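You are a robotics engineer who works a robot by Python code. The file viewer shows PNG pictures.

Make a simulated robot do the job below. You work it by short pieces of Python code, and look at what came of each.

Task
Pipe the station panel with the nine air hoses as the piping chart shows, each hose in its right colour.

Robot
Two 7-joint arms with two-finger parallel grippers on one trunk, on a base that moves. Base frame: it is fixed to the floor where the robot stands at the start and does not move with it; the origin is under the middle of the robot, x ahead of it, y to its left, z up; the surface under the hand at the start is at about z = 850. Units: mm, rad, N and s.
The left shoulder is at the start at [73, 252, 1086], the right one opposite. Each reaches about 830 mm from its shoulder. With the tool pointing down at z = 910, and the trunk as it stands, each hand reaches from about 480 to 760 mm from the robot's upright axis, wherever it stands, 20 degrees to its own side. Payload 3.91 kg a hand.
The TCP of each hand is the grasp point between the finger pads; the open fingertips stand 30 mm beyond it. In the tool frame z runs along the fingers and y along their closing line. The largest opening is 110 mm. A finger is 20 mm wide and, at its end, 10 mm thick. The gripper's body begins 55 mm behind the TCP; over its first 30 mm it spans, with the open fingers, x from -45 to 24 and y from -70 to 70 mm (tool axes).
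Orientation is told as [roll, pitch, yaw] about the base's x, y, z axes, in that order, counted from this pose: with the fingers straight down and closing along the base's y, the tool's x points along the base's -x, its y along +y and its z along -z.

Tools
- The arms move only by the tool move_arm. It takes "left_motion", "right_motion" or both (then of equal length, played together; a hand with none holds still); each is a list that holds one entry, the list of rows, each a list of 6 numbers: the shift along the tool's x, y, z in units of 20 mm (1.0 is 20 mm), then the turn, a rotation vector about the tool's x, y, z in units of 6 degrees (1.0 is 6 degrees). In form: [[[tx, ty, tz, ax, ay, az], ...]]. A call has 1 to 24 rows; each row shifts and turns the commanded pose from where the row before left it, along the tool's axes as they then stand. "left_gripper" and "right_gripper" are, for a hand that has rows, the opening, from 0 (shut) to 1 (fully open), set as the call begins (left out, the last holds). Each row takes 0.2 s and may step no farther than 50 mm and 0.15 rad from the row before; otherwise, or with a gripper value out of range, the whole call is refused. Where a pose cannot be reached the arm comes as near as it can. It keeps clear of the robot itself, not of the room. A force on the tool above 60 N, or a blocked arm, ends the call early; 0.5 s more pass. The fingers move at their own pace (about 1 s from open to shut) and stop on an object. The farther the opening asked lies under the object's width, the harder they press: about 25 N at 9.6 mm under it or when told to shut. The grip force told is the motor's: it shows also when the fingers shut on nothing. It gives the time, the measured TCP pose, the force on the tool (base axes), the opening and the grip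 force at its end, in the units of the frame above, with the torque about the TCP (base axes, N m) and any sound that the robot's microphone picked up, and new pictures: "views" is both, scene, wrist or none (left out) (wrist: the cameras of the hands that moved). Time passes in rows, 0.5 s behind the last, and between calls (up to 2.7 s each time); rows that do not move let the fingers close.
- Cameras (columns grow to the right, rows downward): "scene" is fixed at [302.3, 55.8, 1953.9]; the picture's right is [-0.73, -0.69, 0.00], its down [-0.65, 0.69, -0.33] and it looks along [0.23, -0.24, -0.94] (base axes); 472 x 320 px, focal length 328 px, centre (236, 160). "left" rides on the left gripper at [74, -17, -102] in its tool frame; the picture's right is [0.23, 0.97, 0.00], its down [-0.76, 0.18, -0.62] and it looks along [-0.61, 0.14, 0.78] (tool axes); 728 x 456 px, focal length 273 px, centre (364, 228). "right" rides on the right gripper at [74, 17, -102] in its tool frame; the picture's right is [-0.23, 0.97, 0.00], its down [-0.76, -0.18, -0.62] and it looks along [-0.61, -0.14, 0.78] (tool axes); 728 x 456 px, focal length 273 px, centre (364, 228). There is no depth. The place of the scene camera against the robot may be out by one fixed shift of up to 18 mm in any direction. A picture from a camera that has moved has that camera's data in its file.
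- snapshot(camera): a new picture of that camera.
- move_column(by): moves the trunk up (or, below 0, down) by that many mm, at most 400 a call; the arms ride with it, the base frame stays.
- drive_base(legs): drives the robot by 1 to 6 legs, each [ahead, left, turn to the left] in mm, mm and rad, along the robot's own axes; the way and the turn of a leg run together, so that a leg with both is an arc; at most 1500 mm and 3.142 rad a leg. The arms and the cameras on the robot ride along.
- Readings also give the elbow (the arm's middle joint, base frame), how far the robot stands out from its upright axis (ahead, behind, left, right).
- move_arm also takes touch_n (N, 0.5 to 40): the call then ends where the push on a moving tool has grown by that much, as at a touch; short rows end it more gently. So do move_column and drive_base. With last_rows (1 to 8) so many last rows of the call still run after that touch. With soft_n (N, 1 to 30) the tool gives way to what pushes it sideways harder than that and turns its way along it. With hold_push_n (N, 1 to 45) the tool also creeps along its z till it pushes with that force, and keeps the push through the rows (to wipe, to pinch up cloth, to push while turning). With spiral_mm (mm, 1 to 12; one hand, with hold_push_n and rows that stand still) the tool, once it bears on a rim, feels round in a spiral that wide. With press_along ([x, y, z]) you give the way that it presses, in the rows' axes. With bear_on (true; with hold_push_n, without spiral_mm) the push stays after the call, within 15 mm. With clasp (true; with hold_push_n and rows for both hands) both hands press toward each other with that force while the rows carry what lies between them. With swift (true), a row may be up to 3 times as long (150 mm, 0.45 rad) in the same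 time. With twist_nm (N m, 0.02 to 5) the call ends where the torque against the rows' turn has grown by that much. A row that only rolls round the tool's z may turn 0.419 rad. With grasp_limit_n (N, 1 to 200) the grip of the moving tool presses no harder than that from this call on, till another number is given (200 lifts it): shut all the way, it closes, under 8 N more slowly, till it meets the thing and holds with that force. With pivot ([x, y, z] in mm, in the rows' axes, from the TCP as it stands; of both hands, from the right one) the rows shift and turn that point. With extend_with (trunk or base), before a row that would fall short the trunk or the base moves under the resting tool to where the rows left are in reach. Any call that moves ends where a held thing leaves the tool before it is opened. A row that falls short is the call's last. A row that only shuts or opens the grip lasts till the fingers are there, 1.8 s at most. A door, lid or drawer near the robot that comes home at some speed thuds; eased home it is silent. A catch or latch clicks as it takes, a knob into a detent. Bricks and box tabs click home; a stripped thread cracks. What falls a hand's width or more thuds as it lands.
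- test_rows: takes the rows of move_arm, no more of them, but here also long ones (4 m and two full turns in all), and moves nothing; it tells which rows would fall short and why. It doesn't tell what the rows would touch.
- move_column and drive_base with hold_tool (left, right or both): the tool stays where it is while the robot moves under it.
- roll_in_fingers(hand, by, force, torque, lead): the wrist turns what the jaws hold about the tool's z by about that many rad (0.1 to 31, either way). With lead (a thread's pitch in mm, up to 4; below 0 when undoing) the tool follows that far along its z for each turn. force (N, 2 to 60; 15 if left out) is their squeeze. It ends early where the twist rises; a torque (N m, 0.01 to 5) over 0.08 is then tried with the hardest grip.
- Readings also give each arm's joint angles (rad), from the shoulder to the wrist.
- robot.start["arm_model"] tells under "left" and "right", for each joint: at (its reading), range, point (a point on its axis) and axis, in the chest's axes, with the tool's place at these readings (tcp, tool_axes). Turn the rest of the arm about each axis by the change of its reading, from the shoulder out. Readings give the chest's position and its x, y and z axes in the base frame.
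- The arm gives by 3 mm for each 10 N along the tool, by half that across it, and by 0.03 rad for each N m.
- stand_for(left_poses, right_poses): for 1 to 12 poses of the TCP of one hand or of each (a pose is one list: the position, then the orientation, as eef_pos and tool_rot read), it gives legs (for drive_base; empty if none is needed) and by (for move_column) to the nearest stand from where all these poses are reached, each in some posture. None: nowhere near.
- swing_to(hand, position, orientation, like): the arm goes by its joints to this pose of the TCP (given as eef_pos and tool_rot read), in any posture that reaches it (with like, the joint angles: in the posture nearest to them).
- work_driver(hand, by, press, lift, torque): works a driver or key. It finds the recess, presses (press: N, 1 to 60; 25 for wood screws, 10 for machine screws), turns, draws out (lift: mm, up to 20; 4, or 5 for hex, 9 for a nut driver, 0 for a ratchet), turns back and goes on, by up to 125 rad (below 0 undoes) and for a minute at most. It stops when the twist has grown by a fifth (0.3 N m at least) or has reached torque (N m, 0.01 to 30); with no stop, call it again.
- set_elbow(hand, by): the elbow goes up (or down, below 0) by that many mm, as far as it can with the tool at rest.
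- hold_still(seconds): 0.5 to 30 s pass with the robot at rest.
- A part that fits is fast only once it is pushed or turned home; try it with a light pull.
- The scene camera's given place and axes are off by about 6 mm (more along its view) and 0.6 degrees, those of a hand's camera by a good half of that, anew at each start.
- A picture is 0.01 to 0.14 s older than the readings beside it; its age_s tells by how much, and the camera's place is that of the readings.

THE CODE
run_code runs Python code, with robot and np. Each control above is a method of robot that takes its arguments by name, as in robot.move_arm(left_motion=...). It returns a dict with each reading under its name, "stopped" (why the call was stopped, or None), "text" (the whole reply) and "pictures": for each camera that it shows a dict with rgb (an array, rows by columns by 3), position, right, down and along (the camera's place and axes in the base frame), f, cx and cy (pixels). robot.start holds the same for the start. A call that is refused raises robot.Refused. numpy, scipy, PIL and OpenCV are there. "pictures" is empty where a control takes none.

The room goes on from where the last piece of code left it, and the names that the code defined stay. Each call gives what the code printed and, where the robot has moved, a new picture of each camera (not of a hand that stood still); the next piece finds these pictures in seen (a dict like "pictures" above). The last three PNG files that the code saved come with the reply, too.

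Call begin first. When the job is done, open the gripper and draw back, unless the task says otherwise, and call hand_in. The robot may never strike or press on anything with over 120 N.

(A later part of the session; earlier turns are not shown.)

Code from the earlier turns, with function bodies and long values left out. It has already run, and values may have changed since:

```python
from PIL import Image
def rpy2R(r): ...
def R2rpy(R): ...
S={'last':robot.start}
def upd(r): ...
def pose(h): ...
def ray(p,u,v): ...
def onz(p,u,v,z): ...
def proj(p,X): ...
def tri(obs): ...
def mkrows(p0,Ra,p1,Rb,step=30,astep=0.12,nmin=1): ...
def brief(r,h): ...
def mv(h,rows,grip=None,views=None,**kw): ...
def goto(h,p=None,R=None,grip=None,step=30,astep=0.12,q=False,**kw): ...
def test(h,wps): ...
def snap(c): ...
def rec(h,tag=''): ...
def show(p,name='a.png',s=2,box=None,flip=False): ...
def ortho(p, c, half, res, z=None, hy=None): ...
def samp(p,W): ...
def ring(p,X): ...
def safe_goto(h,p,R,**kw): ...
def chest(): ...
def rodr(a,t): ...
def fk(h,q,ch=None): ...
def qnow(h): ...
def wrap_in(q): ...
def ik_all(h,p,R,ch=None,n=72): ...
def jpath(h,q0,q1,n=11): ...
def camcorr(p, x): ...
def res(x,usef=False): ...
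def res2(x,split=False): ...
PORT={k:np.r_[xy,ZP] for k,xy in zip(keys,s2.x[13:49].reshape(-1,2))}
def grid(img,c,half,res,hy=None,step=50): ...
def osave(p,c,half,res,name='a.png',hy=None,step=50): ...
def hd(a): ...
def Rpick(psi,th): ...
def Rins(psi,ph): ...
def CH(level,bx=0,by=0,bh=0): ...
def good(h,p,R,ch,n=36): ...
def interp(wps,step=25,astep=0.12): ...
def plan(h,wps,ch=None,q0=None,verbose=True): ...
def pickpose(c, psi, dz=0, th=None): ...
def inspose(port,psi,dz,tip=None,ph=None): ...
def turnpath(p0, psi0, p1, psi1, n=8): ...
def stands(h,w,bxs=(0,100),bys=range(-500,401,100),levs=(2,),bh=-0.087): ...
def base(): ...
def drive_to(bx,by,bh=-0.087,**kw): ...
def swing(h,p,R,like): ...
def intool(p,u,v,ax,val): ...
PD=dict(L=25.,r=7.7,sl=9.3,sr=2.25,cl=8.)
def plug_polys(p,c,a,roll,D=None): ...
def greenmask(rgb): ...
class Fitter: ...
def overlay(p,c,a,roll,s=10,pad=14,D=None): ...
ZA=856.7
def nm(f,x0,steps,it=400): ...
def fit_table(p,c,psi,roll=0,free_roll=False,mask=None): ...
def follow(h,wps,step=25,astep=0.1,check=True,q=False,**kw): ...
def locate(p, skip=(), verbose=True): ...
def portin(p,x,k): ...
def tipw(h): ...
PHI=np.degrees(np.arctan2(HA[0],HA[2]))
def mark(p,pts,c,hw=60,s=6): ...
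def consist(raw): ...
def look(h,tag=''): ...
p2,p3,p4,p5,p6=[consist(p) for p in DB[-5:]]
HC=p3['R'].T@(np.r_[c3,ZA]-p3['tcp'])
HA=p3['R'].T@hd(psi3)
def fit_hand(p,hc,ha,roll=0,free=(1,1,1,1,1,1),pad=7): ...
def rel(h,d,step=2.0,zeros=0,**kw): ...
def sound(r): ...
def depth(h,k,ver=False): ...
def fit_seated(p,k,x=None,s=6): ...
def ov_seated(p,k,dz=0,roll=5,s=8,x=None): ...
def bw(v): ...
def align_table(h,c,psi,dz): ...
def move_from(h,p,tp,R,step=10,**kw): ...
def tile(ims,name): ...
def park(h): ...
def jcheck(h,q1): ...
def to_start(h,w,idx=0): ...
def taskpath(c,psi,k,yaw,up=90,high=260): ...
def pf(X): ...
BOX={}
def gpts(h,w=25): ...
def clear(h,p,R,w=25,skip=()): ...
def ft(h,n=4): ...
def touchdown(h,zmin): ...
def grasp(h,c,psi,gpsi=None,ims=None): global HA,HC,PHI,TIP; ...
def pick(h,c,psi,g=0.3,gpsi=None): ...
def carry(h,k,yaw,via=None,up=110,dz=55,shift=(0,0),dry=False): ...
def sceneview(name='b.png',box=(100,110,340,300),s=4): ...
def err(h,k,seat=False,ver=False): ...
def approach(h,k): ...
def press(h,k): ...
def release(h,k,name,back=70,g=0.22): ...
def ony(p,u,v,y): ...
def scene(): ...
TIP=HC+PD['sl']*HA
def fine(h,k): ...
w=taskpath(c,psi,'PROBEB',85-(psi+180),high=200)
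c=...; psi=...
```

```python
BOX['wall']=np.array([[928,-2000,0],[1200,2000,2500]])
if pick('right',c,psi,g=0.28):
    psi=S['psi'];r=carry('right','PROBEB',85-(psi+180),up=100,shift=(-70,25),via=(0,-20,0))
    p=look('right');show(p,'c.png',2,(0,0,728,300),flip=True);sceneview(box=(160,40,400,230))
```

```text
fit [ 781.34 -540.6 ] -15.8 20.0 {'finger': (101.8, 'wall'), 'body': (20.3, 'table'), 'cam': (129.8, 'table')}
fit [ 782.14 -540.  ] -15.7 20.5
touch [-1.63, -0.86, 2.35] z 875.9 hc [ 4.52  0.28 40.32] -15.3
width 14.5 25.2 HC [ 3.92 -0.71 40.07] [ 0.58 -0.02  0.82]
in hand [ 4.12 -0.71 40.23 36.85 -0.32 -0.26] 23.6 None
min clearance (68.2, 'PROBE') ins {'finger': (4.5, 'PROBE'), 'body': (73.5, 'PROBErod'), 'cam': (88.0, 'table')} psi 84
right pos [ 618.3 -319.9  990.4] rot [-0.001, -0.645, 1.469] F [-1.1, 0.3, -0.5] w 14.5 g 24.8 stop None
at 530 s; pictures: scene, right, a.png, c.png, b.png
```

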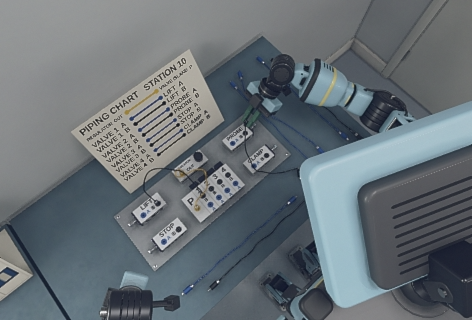

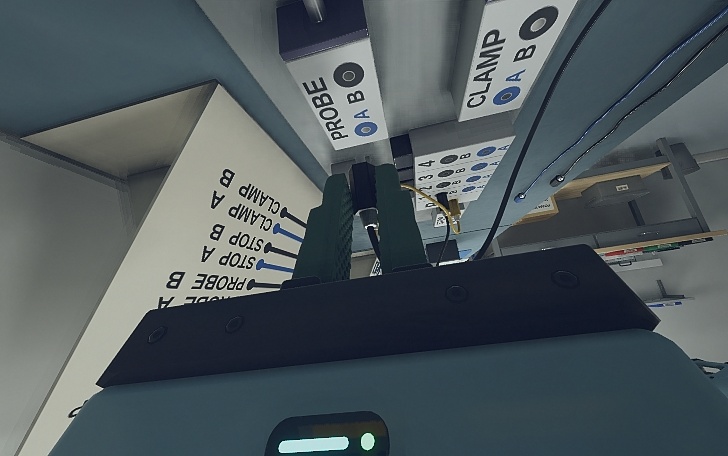

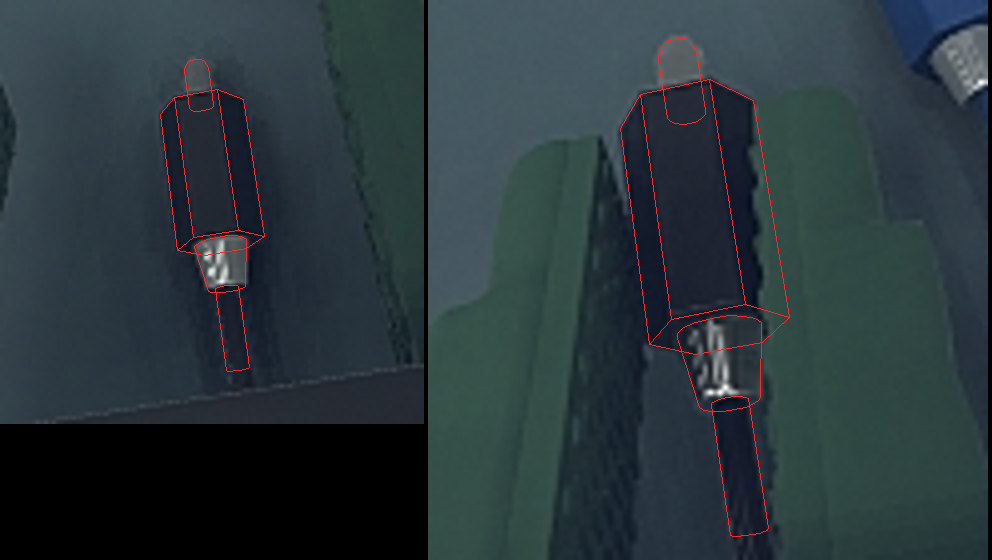

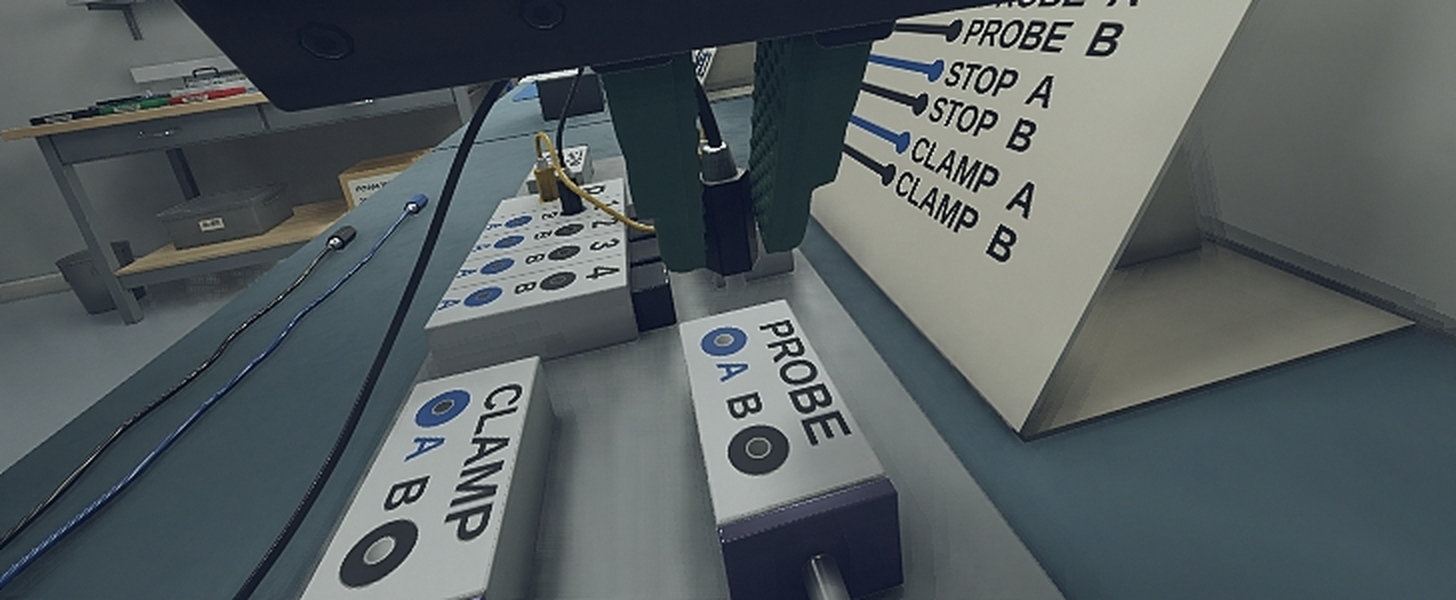

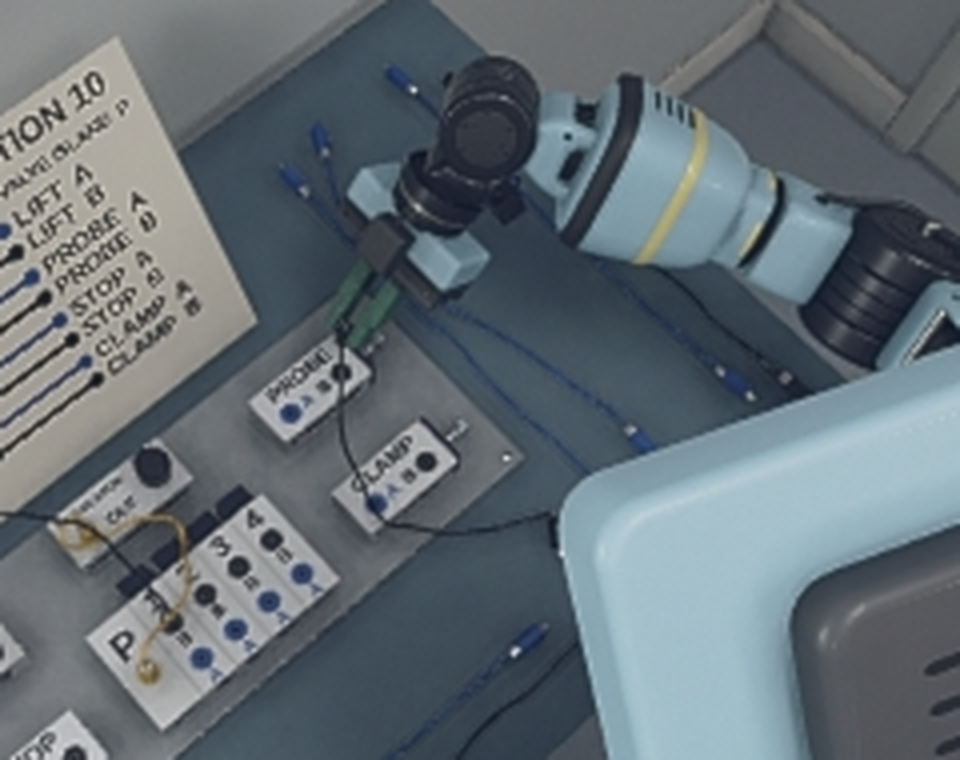

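```python
def setphi(v):
    global PHI,HA,TIP
    PHI=v;HA=np.array([np.sin(np.radians(PHI)),0,np.cos(np.radians(PHI))]);TIP=HC+PD['sl']*HA
setphi(35.5)
if approach('right','PROBEB') and press('right','PROBEB'):
    release('right','PROBEB','K3')
    p,R=pose('right');follow('right',[(p-R[:,2]*40+[0,-30,0],R),(np.array([440,-440,1080.]),Rins(80,0))],touch_n=5,grip=0.6)
    p=look('right');osave(p,[440,-330,ZA],110,0.3,'c.png',hy=150)
```

```text
rings ['3A', '3B', 'CLAMPB', 'PROBEA', 'PROBEB'] d [ 0.6  -0.23 -0.29] rot [-0.0006, -0.0001, -0.0012] rms 0.02
rings ['4B', 'CLAMPB', 'PROBEB'] d [-0.27 -0.02  0.58] rot [0.0003, 0.0015, -0.0001] rms 0.02
d [-0.65  0.97 15.15]
rings ['4B', 'CLAMPB', 'PROBEB'] d [ 0.06 -0.6  -0.48] rot [0.0007, 0.0006, 0.0006] rms 0.01
d [-0.08  0.1   4.73]
dz -9.7 F [1.2  1.31 3.52] d [ 0.28  0.13 -2.82] [] 
dz -8 F [-0.51 -0.39 11.9 ] d [ 0.11  0.68 -6.31] [] 
dz -3 F [-0.5  -0.06  9.46] d [  0.12   0.96 -10.1 ] ['heard: snap'] 
dz -3 F [-2.73  0.42 16.21] d [  0.11   1.18 -10.01] [] 
unloaded [1.24 3.47 0.16] [ 0.63  0.09 -9.64]
right pos [ 613.9 -361.1  983.9] rot [0.005, -0.615, 1.461] F [0.5, 0.2, 0.3] w 24.8 g 0.0 stop None
right pos [ 438.4 -438.  1079.6] rot [-0.008, -0.003, 1.4] F [-0.4, 0.0, -0.1] w 66.5 g 0.0 stop None
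at 563 s; pictures: scene, right, a.png, c.png
```

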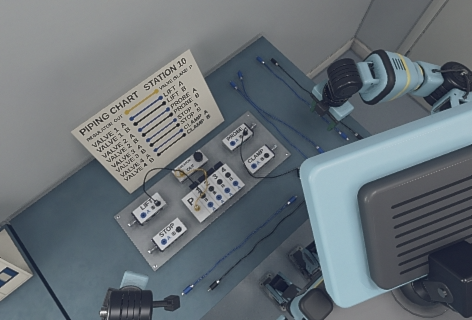

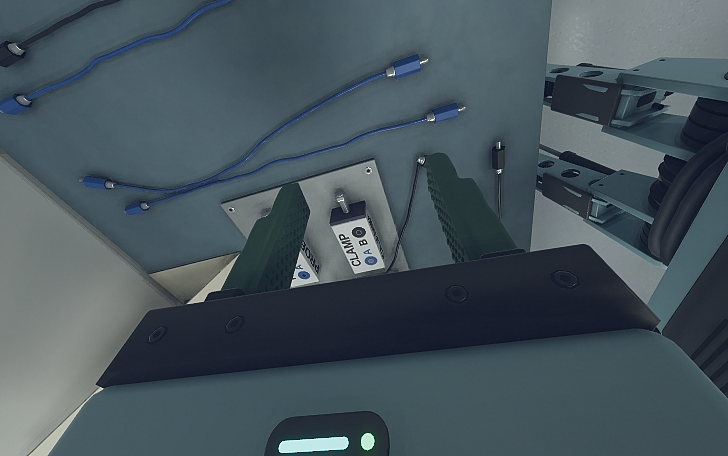

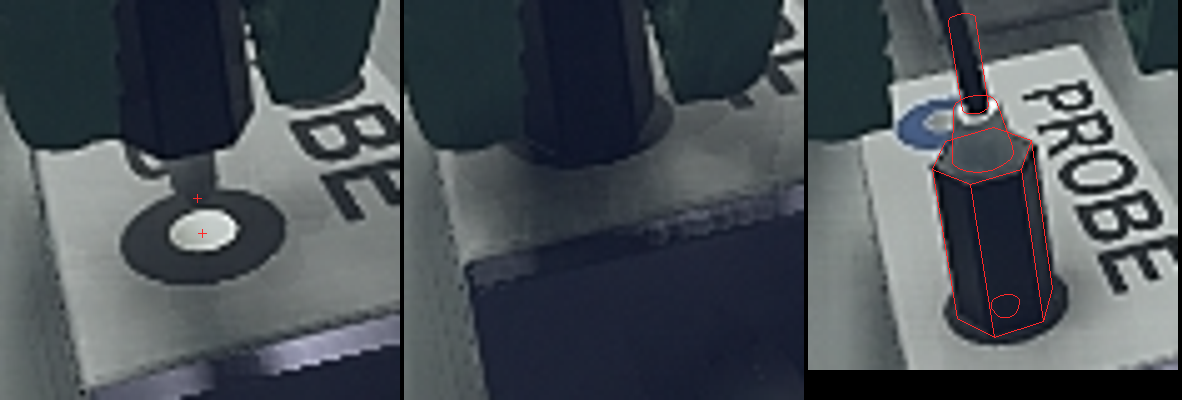

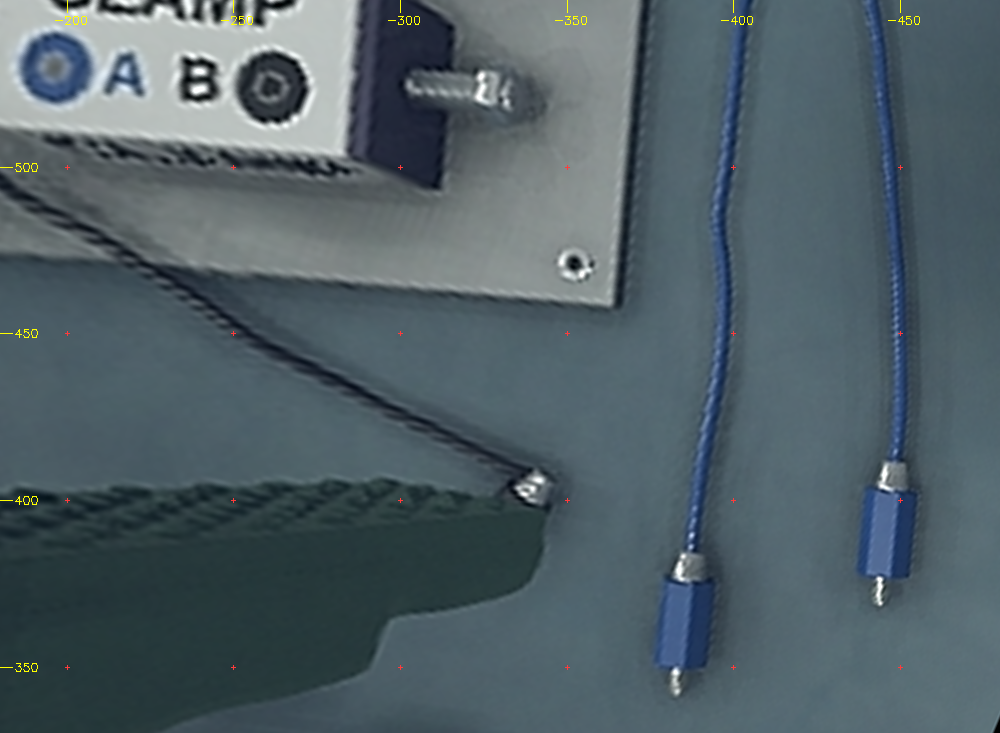

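```python
c=[379,-318];psi=140
print(clear('right',*pickpose(c,psi),31))
for pi in(-40,-20,-5):
    w=[pickpose(c,psi,200),pickpose(c,psi),pickpose(c,psi,100),pickpose([400,-50],135,170)]+turnpath(pickpose([400,-50],135,170)[0],135,inspose(PORT['2B'],pi,60)[0],pi+45)+[inspose(PORT['2B'],pi,-9)]
    print(pi,clear('right',*inspose(PORT['2B'],pi,-9.4)))
    for h in('left','right'):print('  ',h,stands(h,w,bxs=(0,50,100),bys=range(-600,301,50))[:3])
```

```text
{'finger': (29.7, 'plate'), 'body': (1.1, 'CLAMProd'), 'cam': (101.3, 'CLAMP')}
-40 {'finger': (-6.7, 'plug1B'), 'body': (30.5, 'plugP'), 'cam': (65.0, 'island')}
   left [(np.float64(0.09), 2, 100, -400, [2.0, -0.0, -2.3, 1.4, 2.6, -1.8, 0.4]), (np.float64(0.07), 2, 50, -450, [2.0, 0.0, -2.4, 1.3, 2.5, -1.9, 0.2]), (np.float64(0.05), 2, 50, -600, [2.0, 0.4, -2.4, 1.5, 2.2, -1.9, 0.1])]
   right [(np.float64(0.32), 2, 100, 0, [1.9, 1.0, -2.1, 1.6, -0.6, 1.7, -2.1]), (np.float64(0.29), 2, 100, -50, [1.7, 1.0, -1.9, 1.7, 2.5, -1.6, 1.2]), (np.float64(0.28), 2, 50, 0, [2.0, 0.8, -2.3, 1.4, -0.5, 1.7, -2.3])]
-20 {'finger': (-1.7, 'plug1B'), 'body': (38.4, 'plugP'), 'cam': (81.4, 'island')}
   left [(np.float64(0.09), 2, 100, -400, [2.0, -0.0, -2.3, 1.4, 2.6, -1.8, 0.4]), (np.float64(0.07), 2, 50, -450, [2.0, 0.0, -2.4, 1.3, 2.5, -1.9, 0.2]), (np.float64(0.05), 2, 50, -600, [2.0, 0.4, -2.4, 1.5, 2.2, -1.9, 0.1])]
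   right [(np.float64(0.4), 2, 100, -50, [1.9, 0.9, -2.2, 1.7, -0.5, 1.6, -2.1]), (np.float64(0.37), 2, 50, -50, [1.9, 0.8, -2.2, 1.4, -0.5, 1.6, -2.1]), (np.float64(0.32), 2, 100, 0, [1.9, 1.0, -2.1, 1.6, -0.6, 1.7, -2.1])]
-5 {'finger': (-0.1, 'plug1B'), 'body': (49.6, 'plugP'), 'cam': (88.0, 'island')}
   left [(np.float64(0.09), 2, 100, -400, [2.0, -0.0, -2.3, 1.4, 2.6, -1.8, 0.4]), (np.float64(0.07), 2, 50, -450, [2.0, 0.0, -2.4, 1.3, 2.5, -1.9, 0.2]), (np.float64(0.05), 2, 50, -600, [2.0, 0.4, -2.4, 1.5, 2.2, -1.9, 0.1])]
   right [(np.float64(0.41), 2, 100, -50, [1.9, 0.9, -2.2, 1.7, -0.5, 1.6, -2.1]), (np.float64(0.39), 2, 100, -100, [1.6, 0.9, -1.6, 1.7, 2.4, -1.6, 1.4]), (np.float64(0.37), 2, 50, -50, [1.9, 0.8, -2.2, 1.4, -0.5, 1.6, -2.1])]
at 563 s; pictures: none, as the robot has not moved
```

```python
print(intool(p3,326.7,196.7,0,10),intool(p3,290+265/6,130+390/6,0,10),intool(p3,290+135/6,130+790/6,0,10),intool(p3,290+775/6,130+510/6,0,10))
for g_ in(140,130,122):print(g_,clear('right',*pickpose(c,g_),31))
follow('right',[(np.array([440,-440,1130.]),pose('right')[1])],q=True)
drive_to(80,-60,touch_n=10)
w=[pickpose(c,130,220),pickpose(c,130),pickpose(c,130,100),pickpose([400,-50],135,170)]+turnpath(pickpose([400,-50],135,170)[0],135,inspose(PORT['2B'],-8,60)[0],37)+[inspose(PORT['2B'],-8,-9)]
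if to_start('right',w):
    follow('right',[pickpose(c,130,90)],grip=0.45,touch_n=6)
    p=look('right');osave(p,[390,-325,ZA],40,0.12,'a.png',hy=55,step=20)
```

```text
[ 10.   -22.41  -0.46] [ 10.   -19.32   2.07] [ 10.   -22.85 -39.92] [10.   20.37 -0.69]
140 {'finger': (29.7, 'plate'), 'body': (1.1, 'CLAMProd'), 'cam': (101.3, 'CLAMP')}
130 {'finger': (31.1, 'plate'), 'body': (13.8, 'plate'), 'cam': (107.8, 'CLAMP')}
122 {'finger': (33.3, 'plate'), 'body': (17.8, 'plate'), 'cam': (114.1, 'CLAMP')}
base [ 73.7 -57.4  -0.1] None
0.42 [ 1.92  0.97 -2.05  1.65 -0.52  1.53 -1.91] -> [ 1.55  0.08 -1.93  1.58 -2.37  1.29 -1.33]
0.36 [ 1.59  1.02 -1.59  1.65  2.45 -1.64  1.39] -> [ 1.31  0.13 -1.65  1.58  0.57 -1.45  1.61]
lowest on way 1072.0
right pos [ 402.5 -345.5 1095.9] rot [-0.006, 0.96, -0.879] F [0.0, -0.2, 1.0] w 66.5 g 0.1 stop None
[ 1.53  1.02 -1.51  1.65  2.43 -1.66  1.42]
right pos [ 402.6 -345.3  964.5] rot [-0.006, 0.96, -0.877] F [-0.2, -0.3, -1.1] w 49.5 g 0.0 stop None
at 575 s; pictures: scene, right, left, a.png
```

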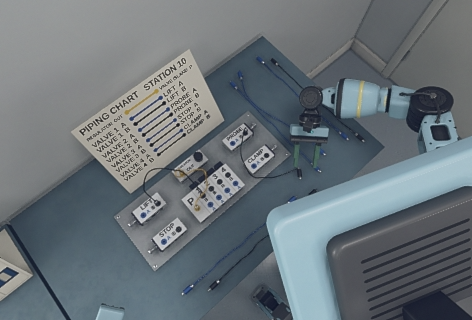

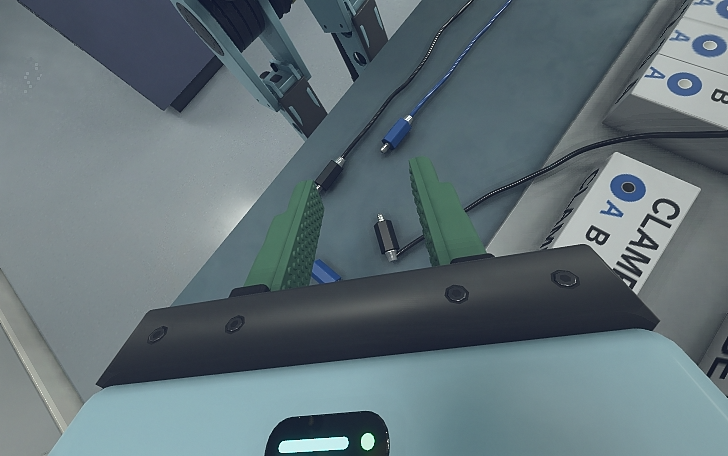

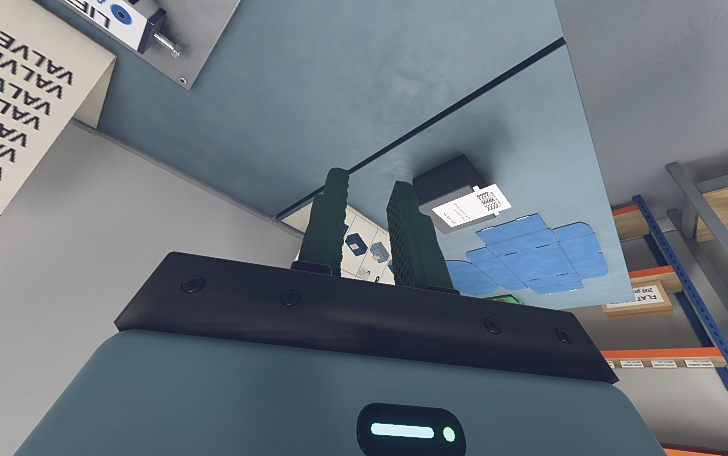

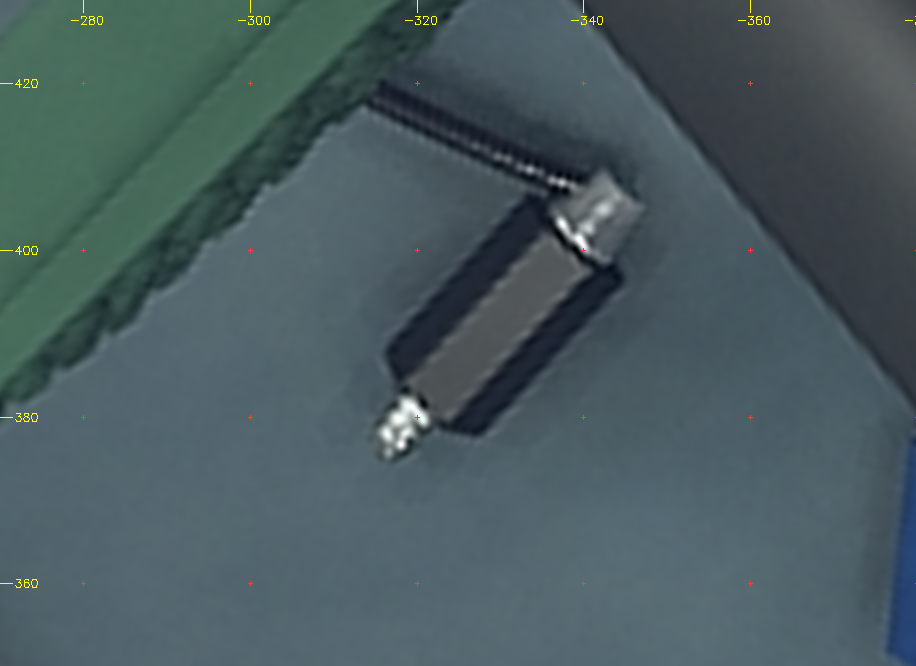

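```python
def gpts(h,w=25):
    sg=-1 if h=='left' else 1
    def box(x,y,z,st=6):
        return np.stack(np.meshgrid(*[np.linspace(a,b,max(2,int((b-a)/st)+1)) for a,b in(x,y,z)]),-1).reshape(-1,3)
    F=np.vstack([box((-10,10),yy,zz) for s in(1,-1) for yy,zz in((sorted((s*w/2,s*(w/2+11.5))),(1,30)),(sorted((s*w/2,s*(w/2+15))),(-55,1)))])
    B=np.vstack([box((-45,24),(-56,56),(-85,-55),8),box((-48,35),(-66,66),(-135,-85),10),box((-55,55),(-55,55),(-245,-135),14)])
    cc=np.array([74+.61*14,sg*17,-102-.78*14]);sp=np.random.RandomState(0).randn(150,3);sp/=np.linalg.norm(sp,axis=1)[:,None]
    return {'finger':F,'body':B,'cam':cc+sp*30}
def crop(p,box=(320,140,420,285),s=3): 
    im=Image.fromarray(p['rgb']).crop(box);return np.array(im.resize((im.width*s,im.height*s),Image.BICUBIC))
def collar(h):
    p,R=pose(h);return p+R@(HC-34*HA)
c=[383,-322];psi=138
follow('right',[pickpose(c,133,50)],step=12,touch_n=6,q=True)
if pick('right',c,psi,g=0.26,gpsi=133):
    if abs(PHI-35)<3:setphi(35+(PHI-35)*0.3)
    follow('right',[pickpose([375,-300],133,110),pickpose([385,-170],138,150),pickpose([385,-70],136,160)],touch_n=5)
    print(np.linalg.norm(collar('right')-PORT['PROBEB']-[0,0,34]))
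    p=look('right');tile([crop(p)],'c.png');sceneview(box=(160,80,360,260))
```

```text
fit [ 382.09 -322.34] 137.6 25.7 {'finger': (28.5, 'plate'), 'body': (13.2, 'CLAMProd'), 'cam': (105.5, 'CLAMP')}
fit [ 382.67 -322.26] 137.3 25.3
touch [-0.2, -0.31, 2.58] z 876.1 hc [ 4.57 -1.39 40.38] 137.7
width 14.4 24.7 HC [ 4.37 -0.6  40.3 ] [ 0.57 -0.01  0.82]
in hand [ 4.   -0.58 40.65 33.58  0.27  2.54] 28.7 None
right pos [ 411.2  -94.4 1033.4] rot [-0.007, 0.954, -0.775] F [0.5, -0.3, 0.0] w 14.4 g 24.8 stop None
307.18221934180934
at 604 s; pictures: scene, right, a.png, c.png, b.png
```

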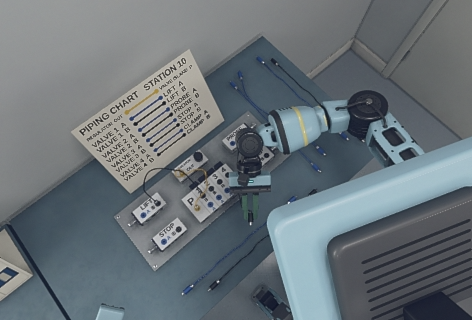

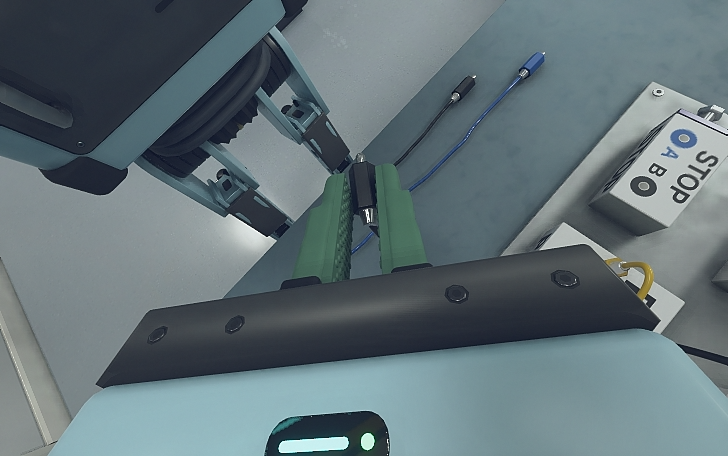

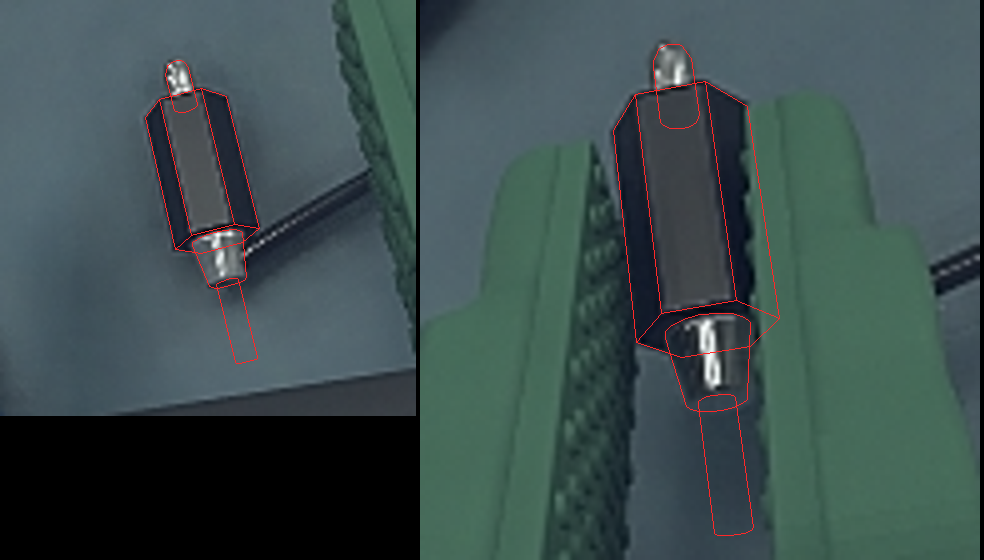

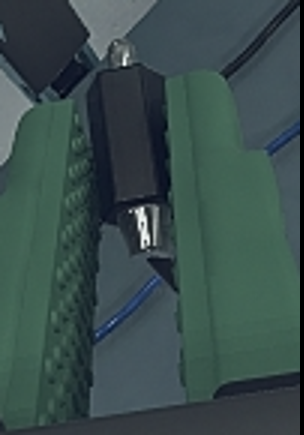

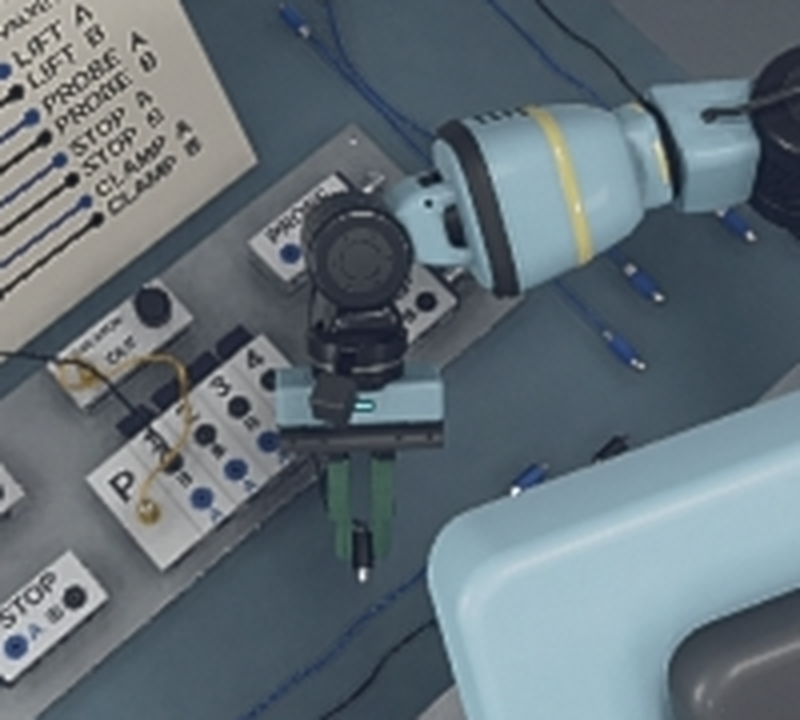

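```python
def stretch(h,k,dmax,dirn,stepmm=12):
    ims=[]
    for i in range(12):
        D=np.linalg.norm(collar(h)-PORT[k]-[0,0,34])
        if D>dmax-3:break
        r=rel(h,np.array(dirn)*min(stepmm,dmax-D),step=4,zeros=3,touch_n=4);F=np.array(r.get(h+'_mean force',r[h+'_ft_force']))
        p=look(h);ims.append(crop(p,(330,150,410,285),2));print(F,r['stopped'],np.linalg.norm(collar(h)-PORT[k]-[0,0,34]).round())
        if np.linalg.norm(F)>1.0 or r['stopped']:break
    if ims:tile(ims,'a.png')
stretch('right','PROBEB',362,hd(118))
```

```text
[ 0.27 -0.2  -0.12] None 318.0
[-0.1  -0.14 -0.32] None 328.0
[ 0.06  0.   -0.17] None 341.0
[ 0.12  0.01 -0.05] None 351.0
[-0.32 -0.18 -0.24] None 362.0
at 614 s; pictures: scene, right, a.png
```

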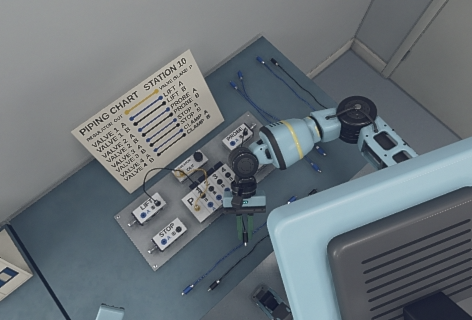

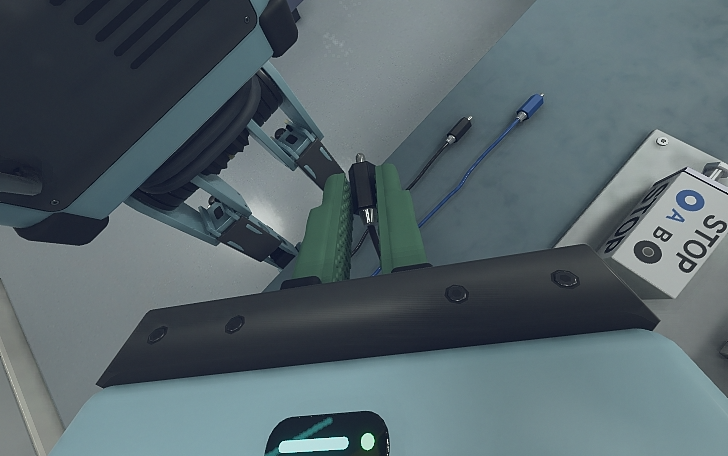

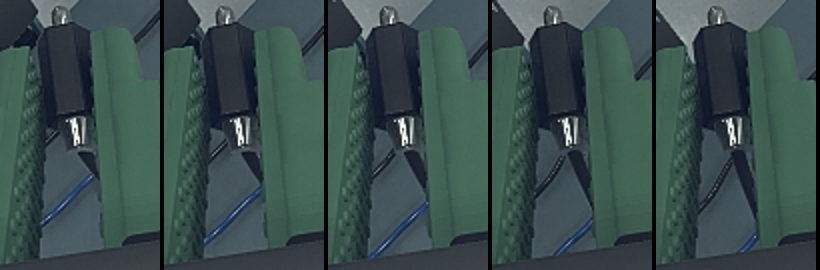

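```python
def about(h,R1,pt=None):
    p,R=pose(h);pt=HC-34*HA if pt is None else pt
    return p+R@pt-R1@pt,R1
r=follow('right',[about('right',Rpick(130,72))],touch_n=4)
stretch('right','PROBEB',378,hd(115),8)
p,R=pose('right');psi=np.degrees(np.arctan2(R[1,2],R[0,2]))
follow('right',[(p+[30,-40,0],Rpick(psi,55))],touch_n=5,q=True)
p,R=pose('right');p1,R1=inspose(PORT['2B']+[-45,0,0],-8,55,TIP,PHI)
w=turnpath(p,psi,p1,-8-(psi-180));w[-1]=(p1,R1)
follow('right',w,touch_n=5)
p=look('right');show(p,'c.png',2,(0,0,728,300),flip=True);sceneview(box=(140,80,340,260))
```

```text
right pos [ 387.6  -48.2 1033.6] rot [0.0, 1.264, -0.875] F [0.2, 0.1, 0.1] w 14.4 g 24.8 stop None
[-0.03  0.3  -0.02] None 369.0
[-0.21 -0.19 -0.42] None 377.0
right pos [500.7 -73.2 992. ] rot [0.0, -0.6, -0.137] F [0.6, 0.2, -0.2] w 14.4 g 25.2 stop None
at 628 s; pictures: scene, right, a.png, c.png, b.png
```

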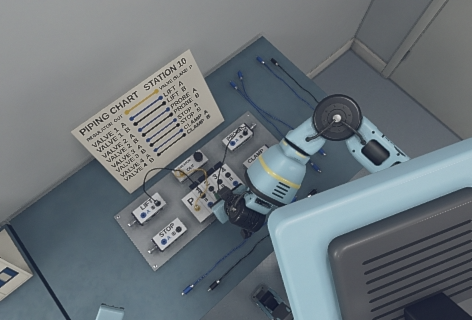

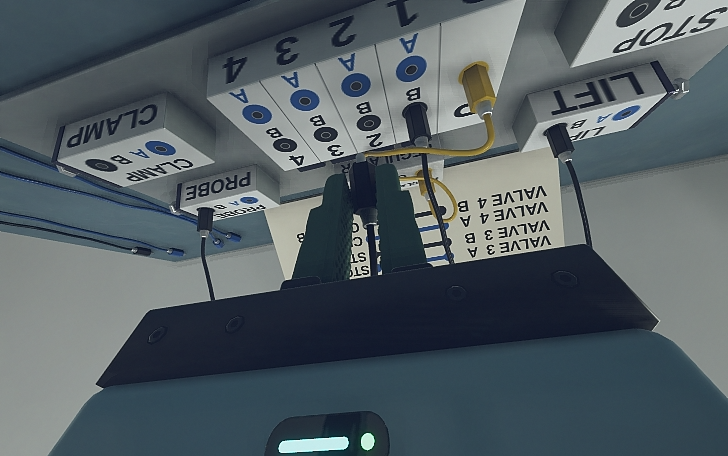

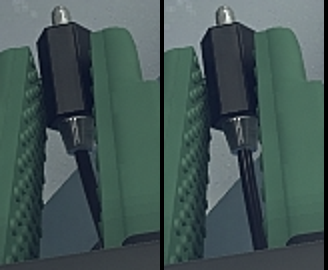

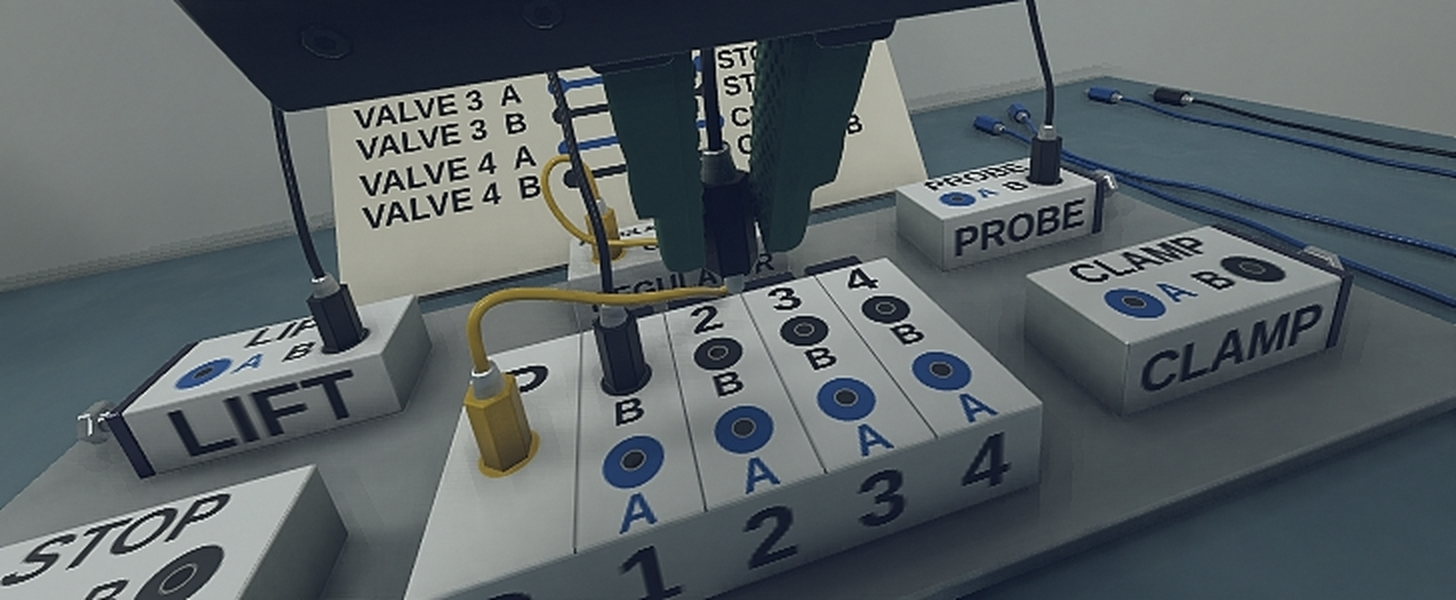

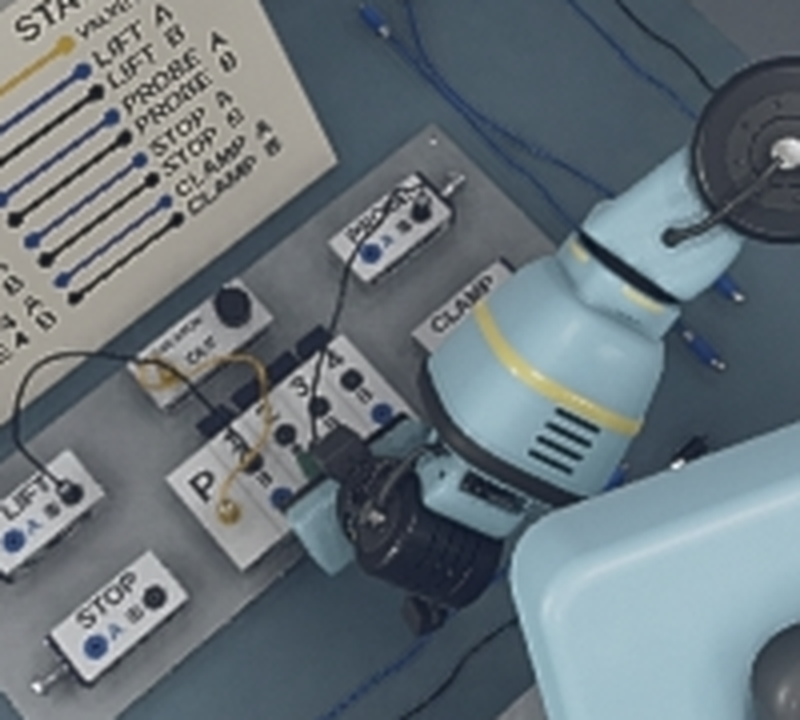

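```python
S['pi']=-6
print(clear('right',*inspose(PORT['2B'],-6,-9.4,TIP,PHI),20))
follow('right',[inspose(PORT['2B']+[-30,3,0],-6,13,TIP,PHI)],step=8,touch_n=5)
approach('right','2B')
p=look('right');show(p,'c.png',4,(240,40,520,270),flip=True)
```

```text
{'finger': (5.3, 'island'), 'body': (50.5, 'plugP'), 'cam': (90.3, 'island')}
right pos [516.3 -70.6 949.2] rot [-0.001, -0.598, -0.11] F [-0.6, -0.2, 0.1] w 14.4 g 24.4 stop None
rings ['1A', '2A', '3A', '3B', '4B', 'STOPB', '4A', 'CLAMPA', 'LIFTA'] d [-0.4   0.04 -0.74] rot [0.0002, -0.0008, -0.0001] rms 0.03
rings ['1A', '2A', '2B', '3A', '3B', '4B', '4A', 'CLAMPA', 'LIFTA'] d [-0.51  0.15  0.02] rot [0.0007, -0.0003, -0.0] rms 0.02
d [ 0.34 -0.98 14.11]
rings ['1A', '2A', '2B', '3A', '3B', '4B', '4A', 'CLAMPA'] d [ 0.76  0.3  -0.24] rot [0.0012, 0.0004, 0.0003] rms 0.03
d [-0.31 -0.21  5.7 ]
at 635 s; pictures: scene, right, a.png, c.png
```

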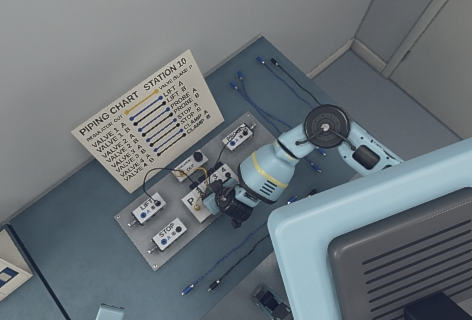

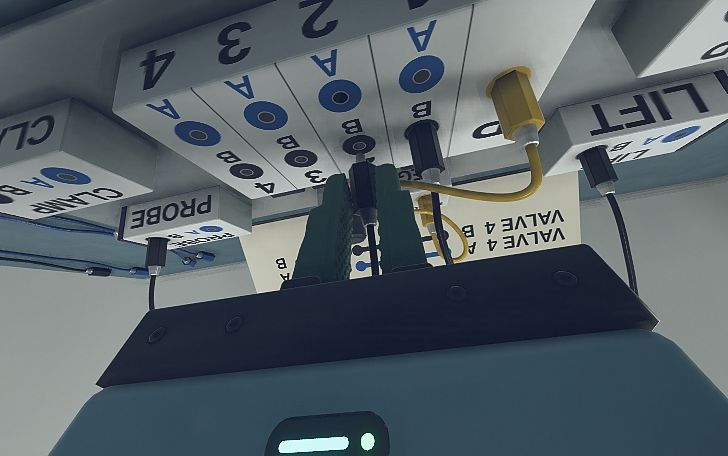

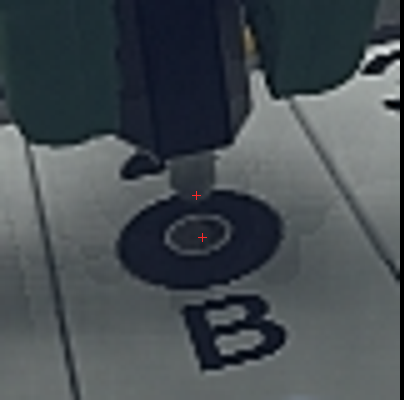

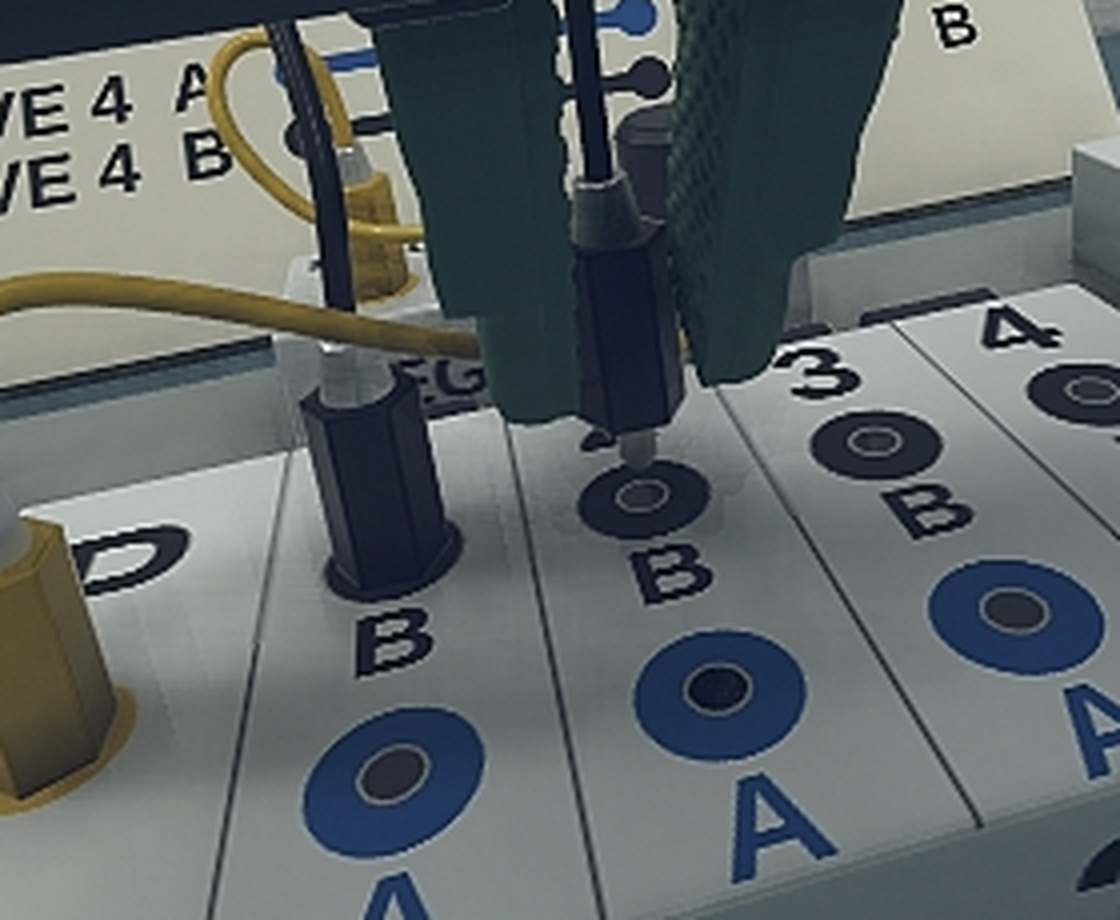

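```python
def leave(h,z=1130):
    p,R=pose(h);d=R[:,2].copy();d[2]=0;d/=np.linalg.norm(d)
    p1=p-d*70+[0,0,30];p2=p1-d*20;p2[2]=z
    return follow(h,[(p1,R),(p2,R)],touch_n=5,step=20)
if press('right','2B'):
    release('right','2B','K3',g=0.19);leave('right')
    sceneview(box=(120,100,320,260))
c=[313,-322];psi=-95
w=taskpath(c,psi,'3B',-90,high=220)
for h in('left','right'):print('  ',h,stands(h,w,bxs=(-100,-50,0,50),bys=range(-700,301,100))[:3])
```

```text
dz -10.7 F [ 0.58 -1.32  5.76] d [-0.3   0.06 -2.98] [] 
dz -8 F [ 0.83 -0.87  9.16] d [-0.14  0.01 -8.08] [] 
dz -3 F [ 0.09 -1.87 14.72] d [-0.06  0.02 -9.55] ['heard: snap'] 
unloaded [0.07 0.   0.97] [-0.12  0.01 -9.57]
right pos [502.6 -68.5 984.5] rot [0.002, -0.614, -0.108] F [0.8, 0.1, 0.2] w 20.4 g 0.0 stop None
right pos [ 414.6  -60.7 1130. ] rot [0.004, -0.614, -0.108] F [0.3, 0.4, -0.9] w 20.4 g 0.0 stop None
   left [(np.float64(0.66), 2, -100, -300, [1.4, 0.8, -1.4, 1.8, -1.2, 0.8, -0.8]), (np.float64(0.63), 2, -100, -400, [1.3, 1.0, -1.2, 1.8, 2.1, -1.0, 2.2]), (np.float64(0.6), 2, -50, -500, [0.6, 1.0, -0.4, 1.9, 2.0, -1.4, 2.2])]
   right [(np.float64(0.26), 2, -100, 300, [0.8, -0.0, 0.4, 1.7, -1.1, -1.6, -2.5]), (np.float64(0.2), 2, -50, -100, [2.2, -0.0, -2.3, 1.7, 1.9, -1.7, -0.2]), (np.float64(0.2), 2, 0, -100, [2.2, 0.0, -2.3, 1.9, 1.9, -1.8, -0.0])]
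at 659 s; pictures: scene, right, a.png, b.png
```

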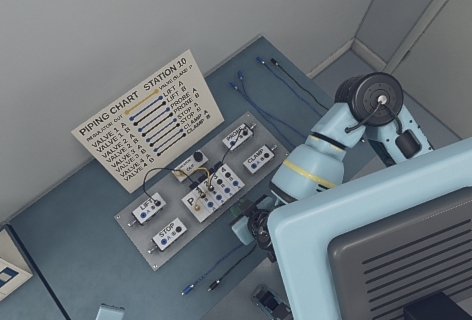

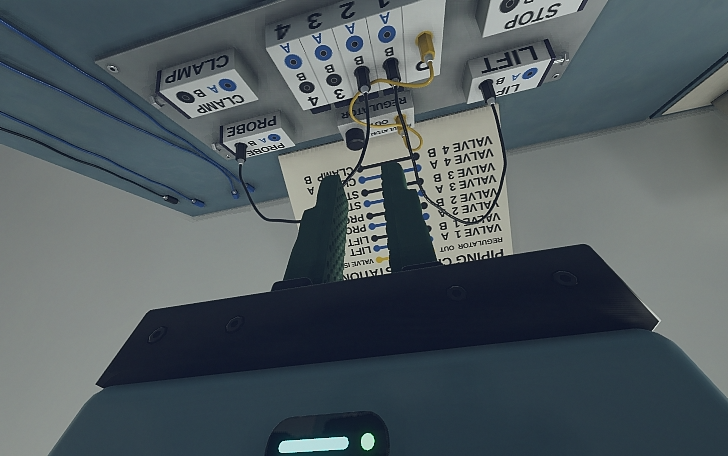

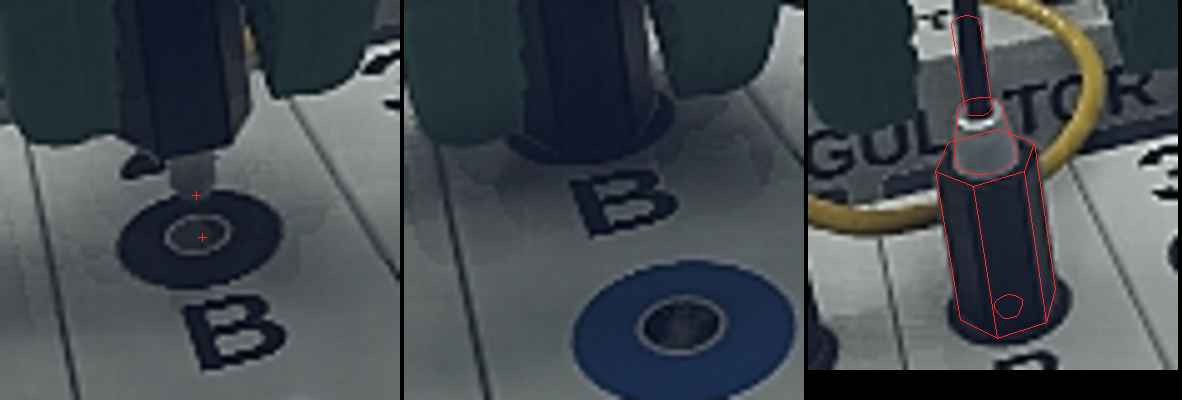

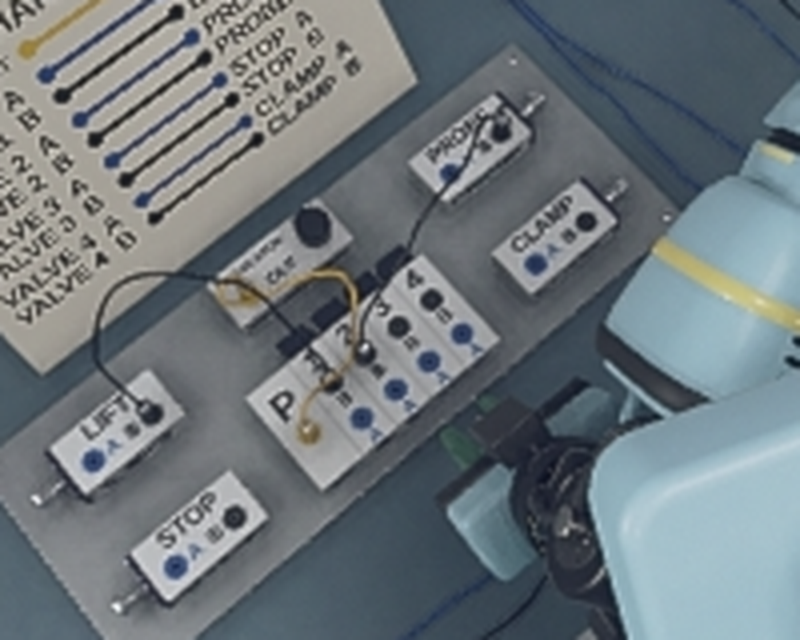

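```python
def hover(h,c,psi,w,dz=50,g=0.4,gpsi=None):
    if not to_start(h,w):return None
    r=follow(h,[pickpose(c,psi if gpsi is None else gpsi,dz)],grip=g,touch_n=6,q=True)
    if r is None or r['stopped']:print('hover stopped');return None
    p=look(h);c,psi,f=fit_table(p,c,psi);c,psi,f=fit_table(p,c,psi);print(c,psi,f);Image.fromarray(overlay(p,np.r_[c,ZA],hd(psi),0,s=4)).save('a.png')
    return c,psi,f
park('right');drive_to(0,-60);drive_to(-90,-320)
o_=hover('left',c,psi,w)
```

```text
NOT RUN 0 right hand would fall short: row 5, 6, 7, 8, 9, 10, 11, 12 (row 5: joint 4 at its end (1 is at the shoulder); short by 28.0 mm and 0.0 rad; another posture of the arm reaches the last pose; with extend_with the robot looks for a place from which the rows are in reach)
right pos [ 358.1 -518.5 1160. ] rot [0.004, -0.787, 0.069] F [0.0, 0.3, 0.3] w 20.4 g 0.0 stop None
[ 2.02  1.93 -1.68  2.43  1.37 -1.04  0.39]
base [ -3.1 -60.5  -0.1] None
base [-120.8 -318.9   -0.1] None
0.63 [ 1.45  0.84 -1.42  1.88 -1.12  0.8  -0.78] -> [ 1.51  0.62 -1.81  1.25 -2.15  0.77 -2.17]
0.63 [ 1.45  0.84 -1.42  1.88  2.02 -0.8   2.36] -> [ 1.33  0.63 -1.48  1.25  0.87 -0.89  0.85]
lowest on way 1077.0
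left pos [ 315.5 -286.8 1095.9] rot [0.0, 0.961, 1.478] F [0.8, -0.5, -0.7] w 24.5 g 0.0 stop None
[ 1.45  0.83 -1.42  1.87  2.03 -0.81  2.35]
[ 311.1  -320.27] -94.53928847983133 22.66973077037852
at 679 s; pictures: scene, right, left, a.png
```

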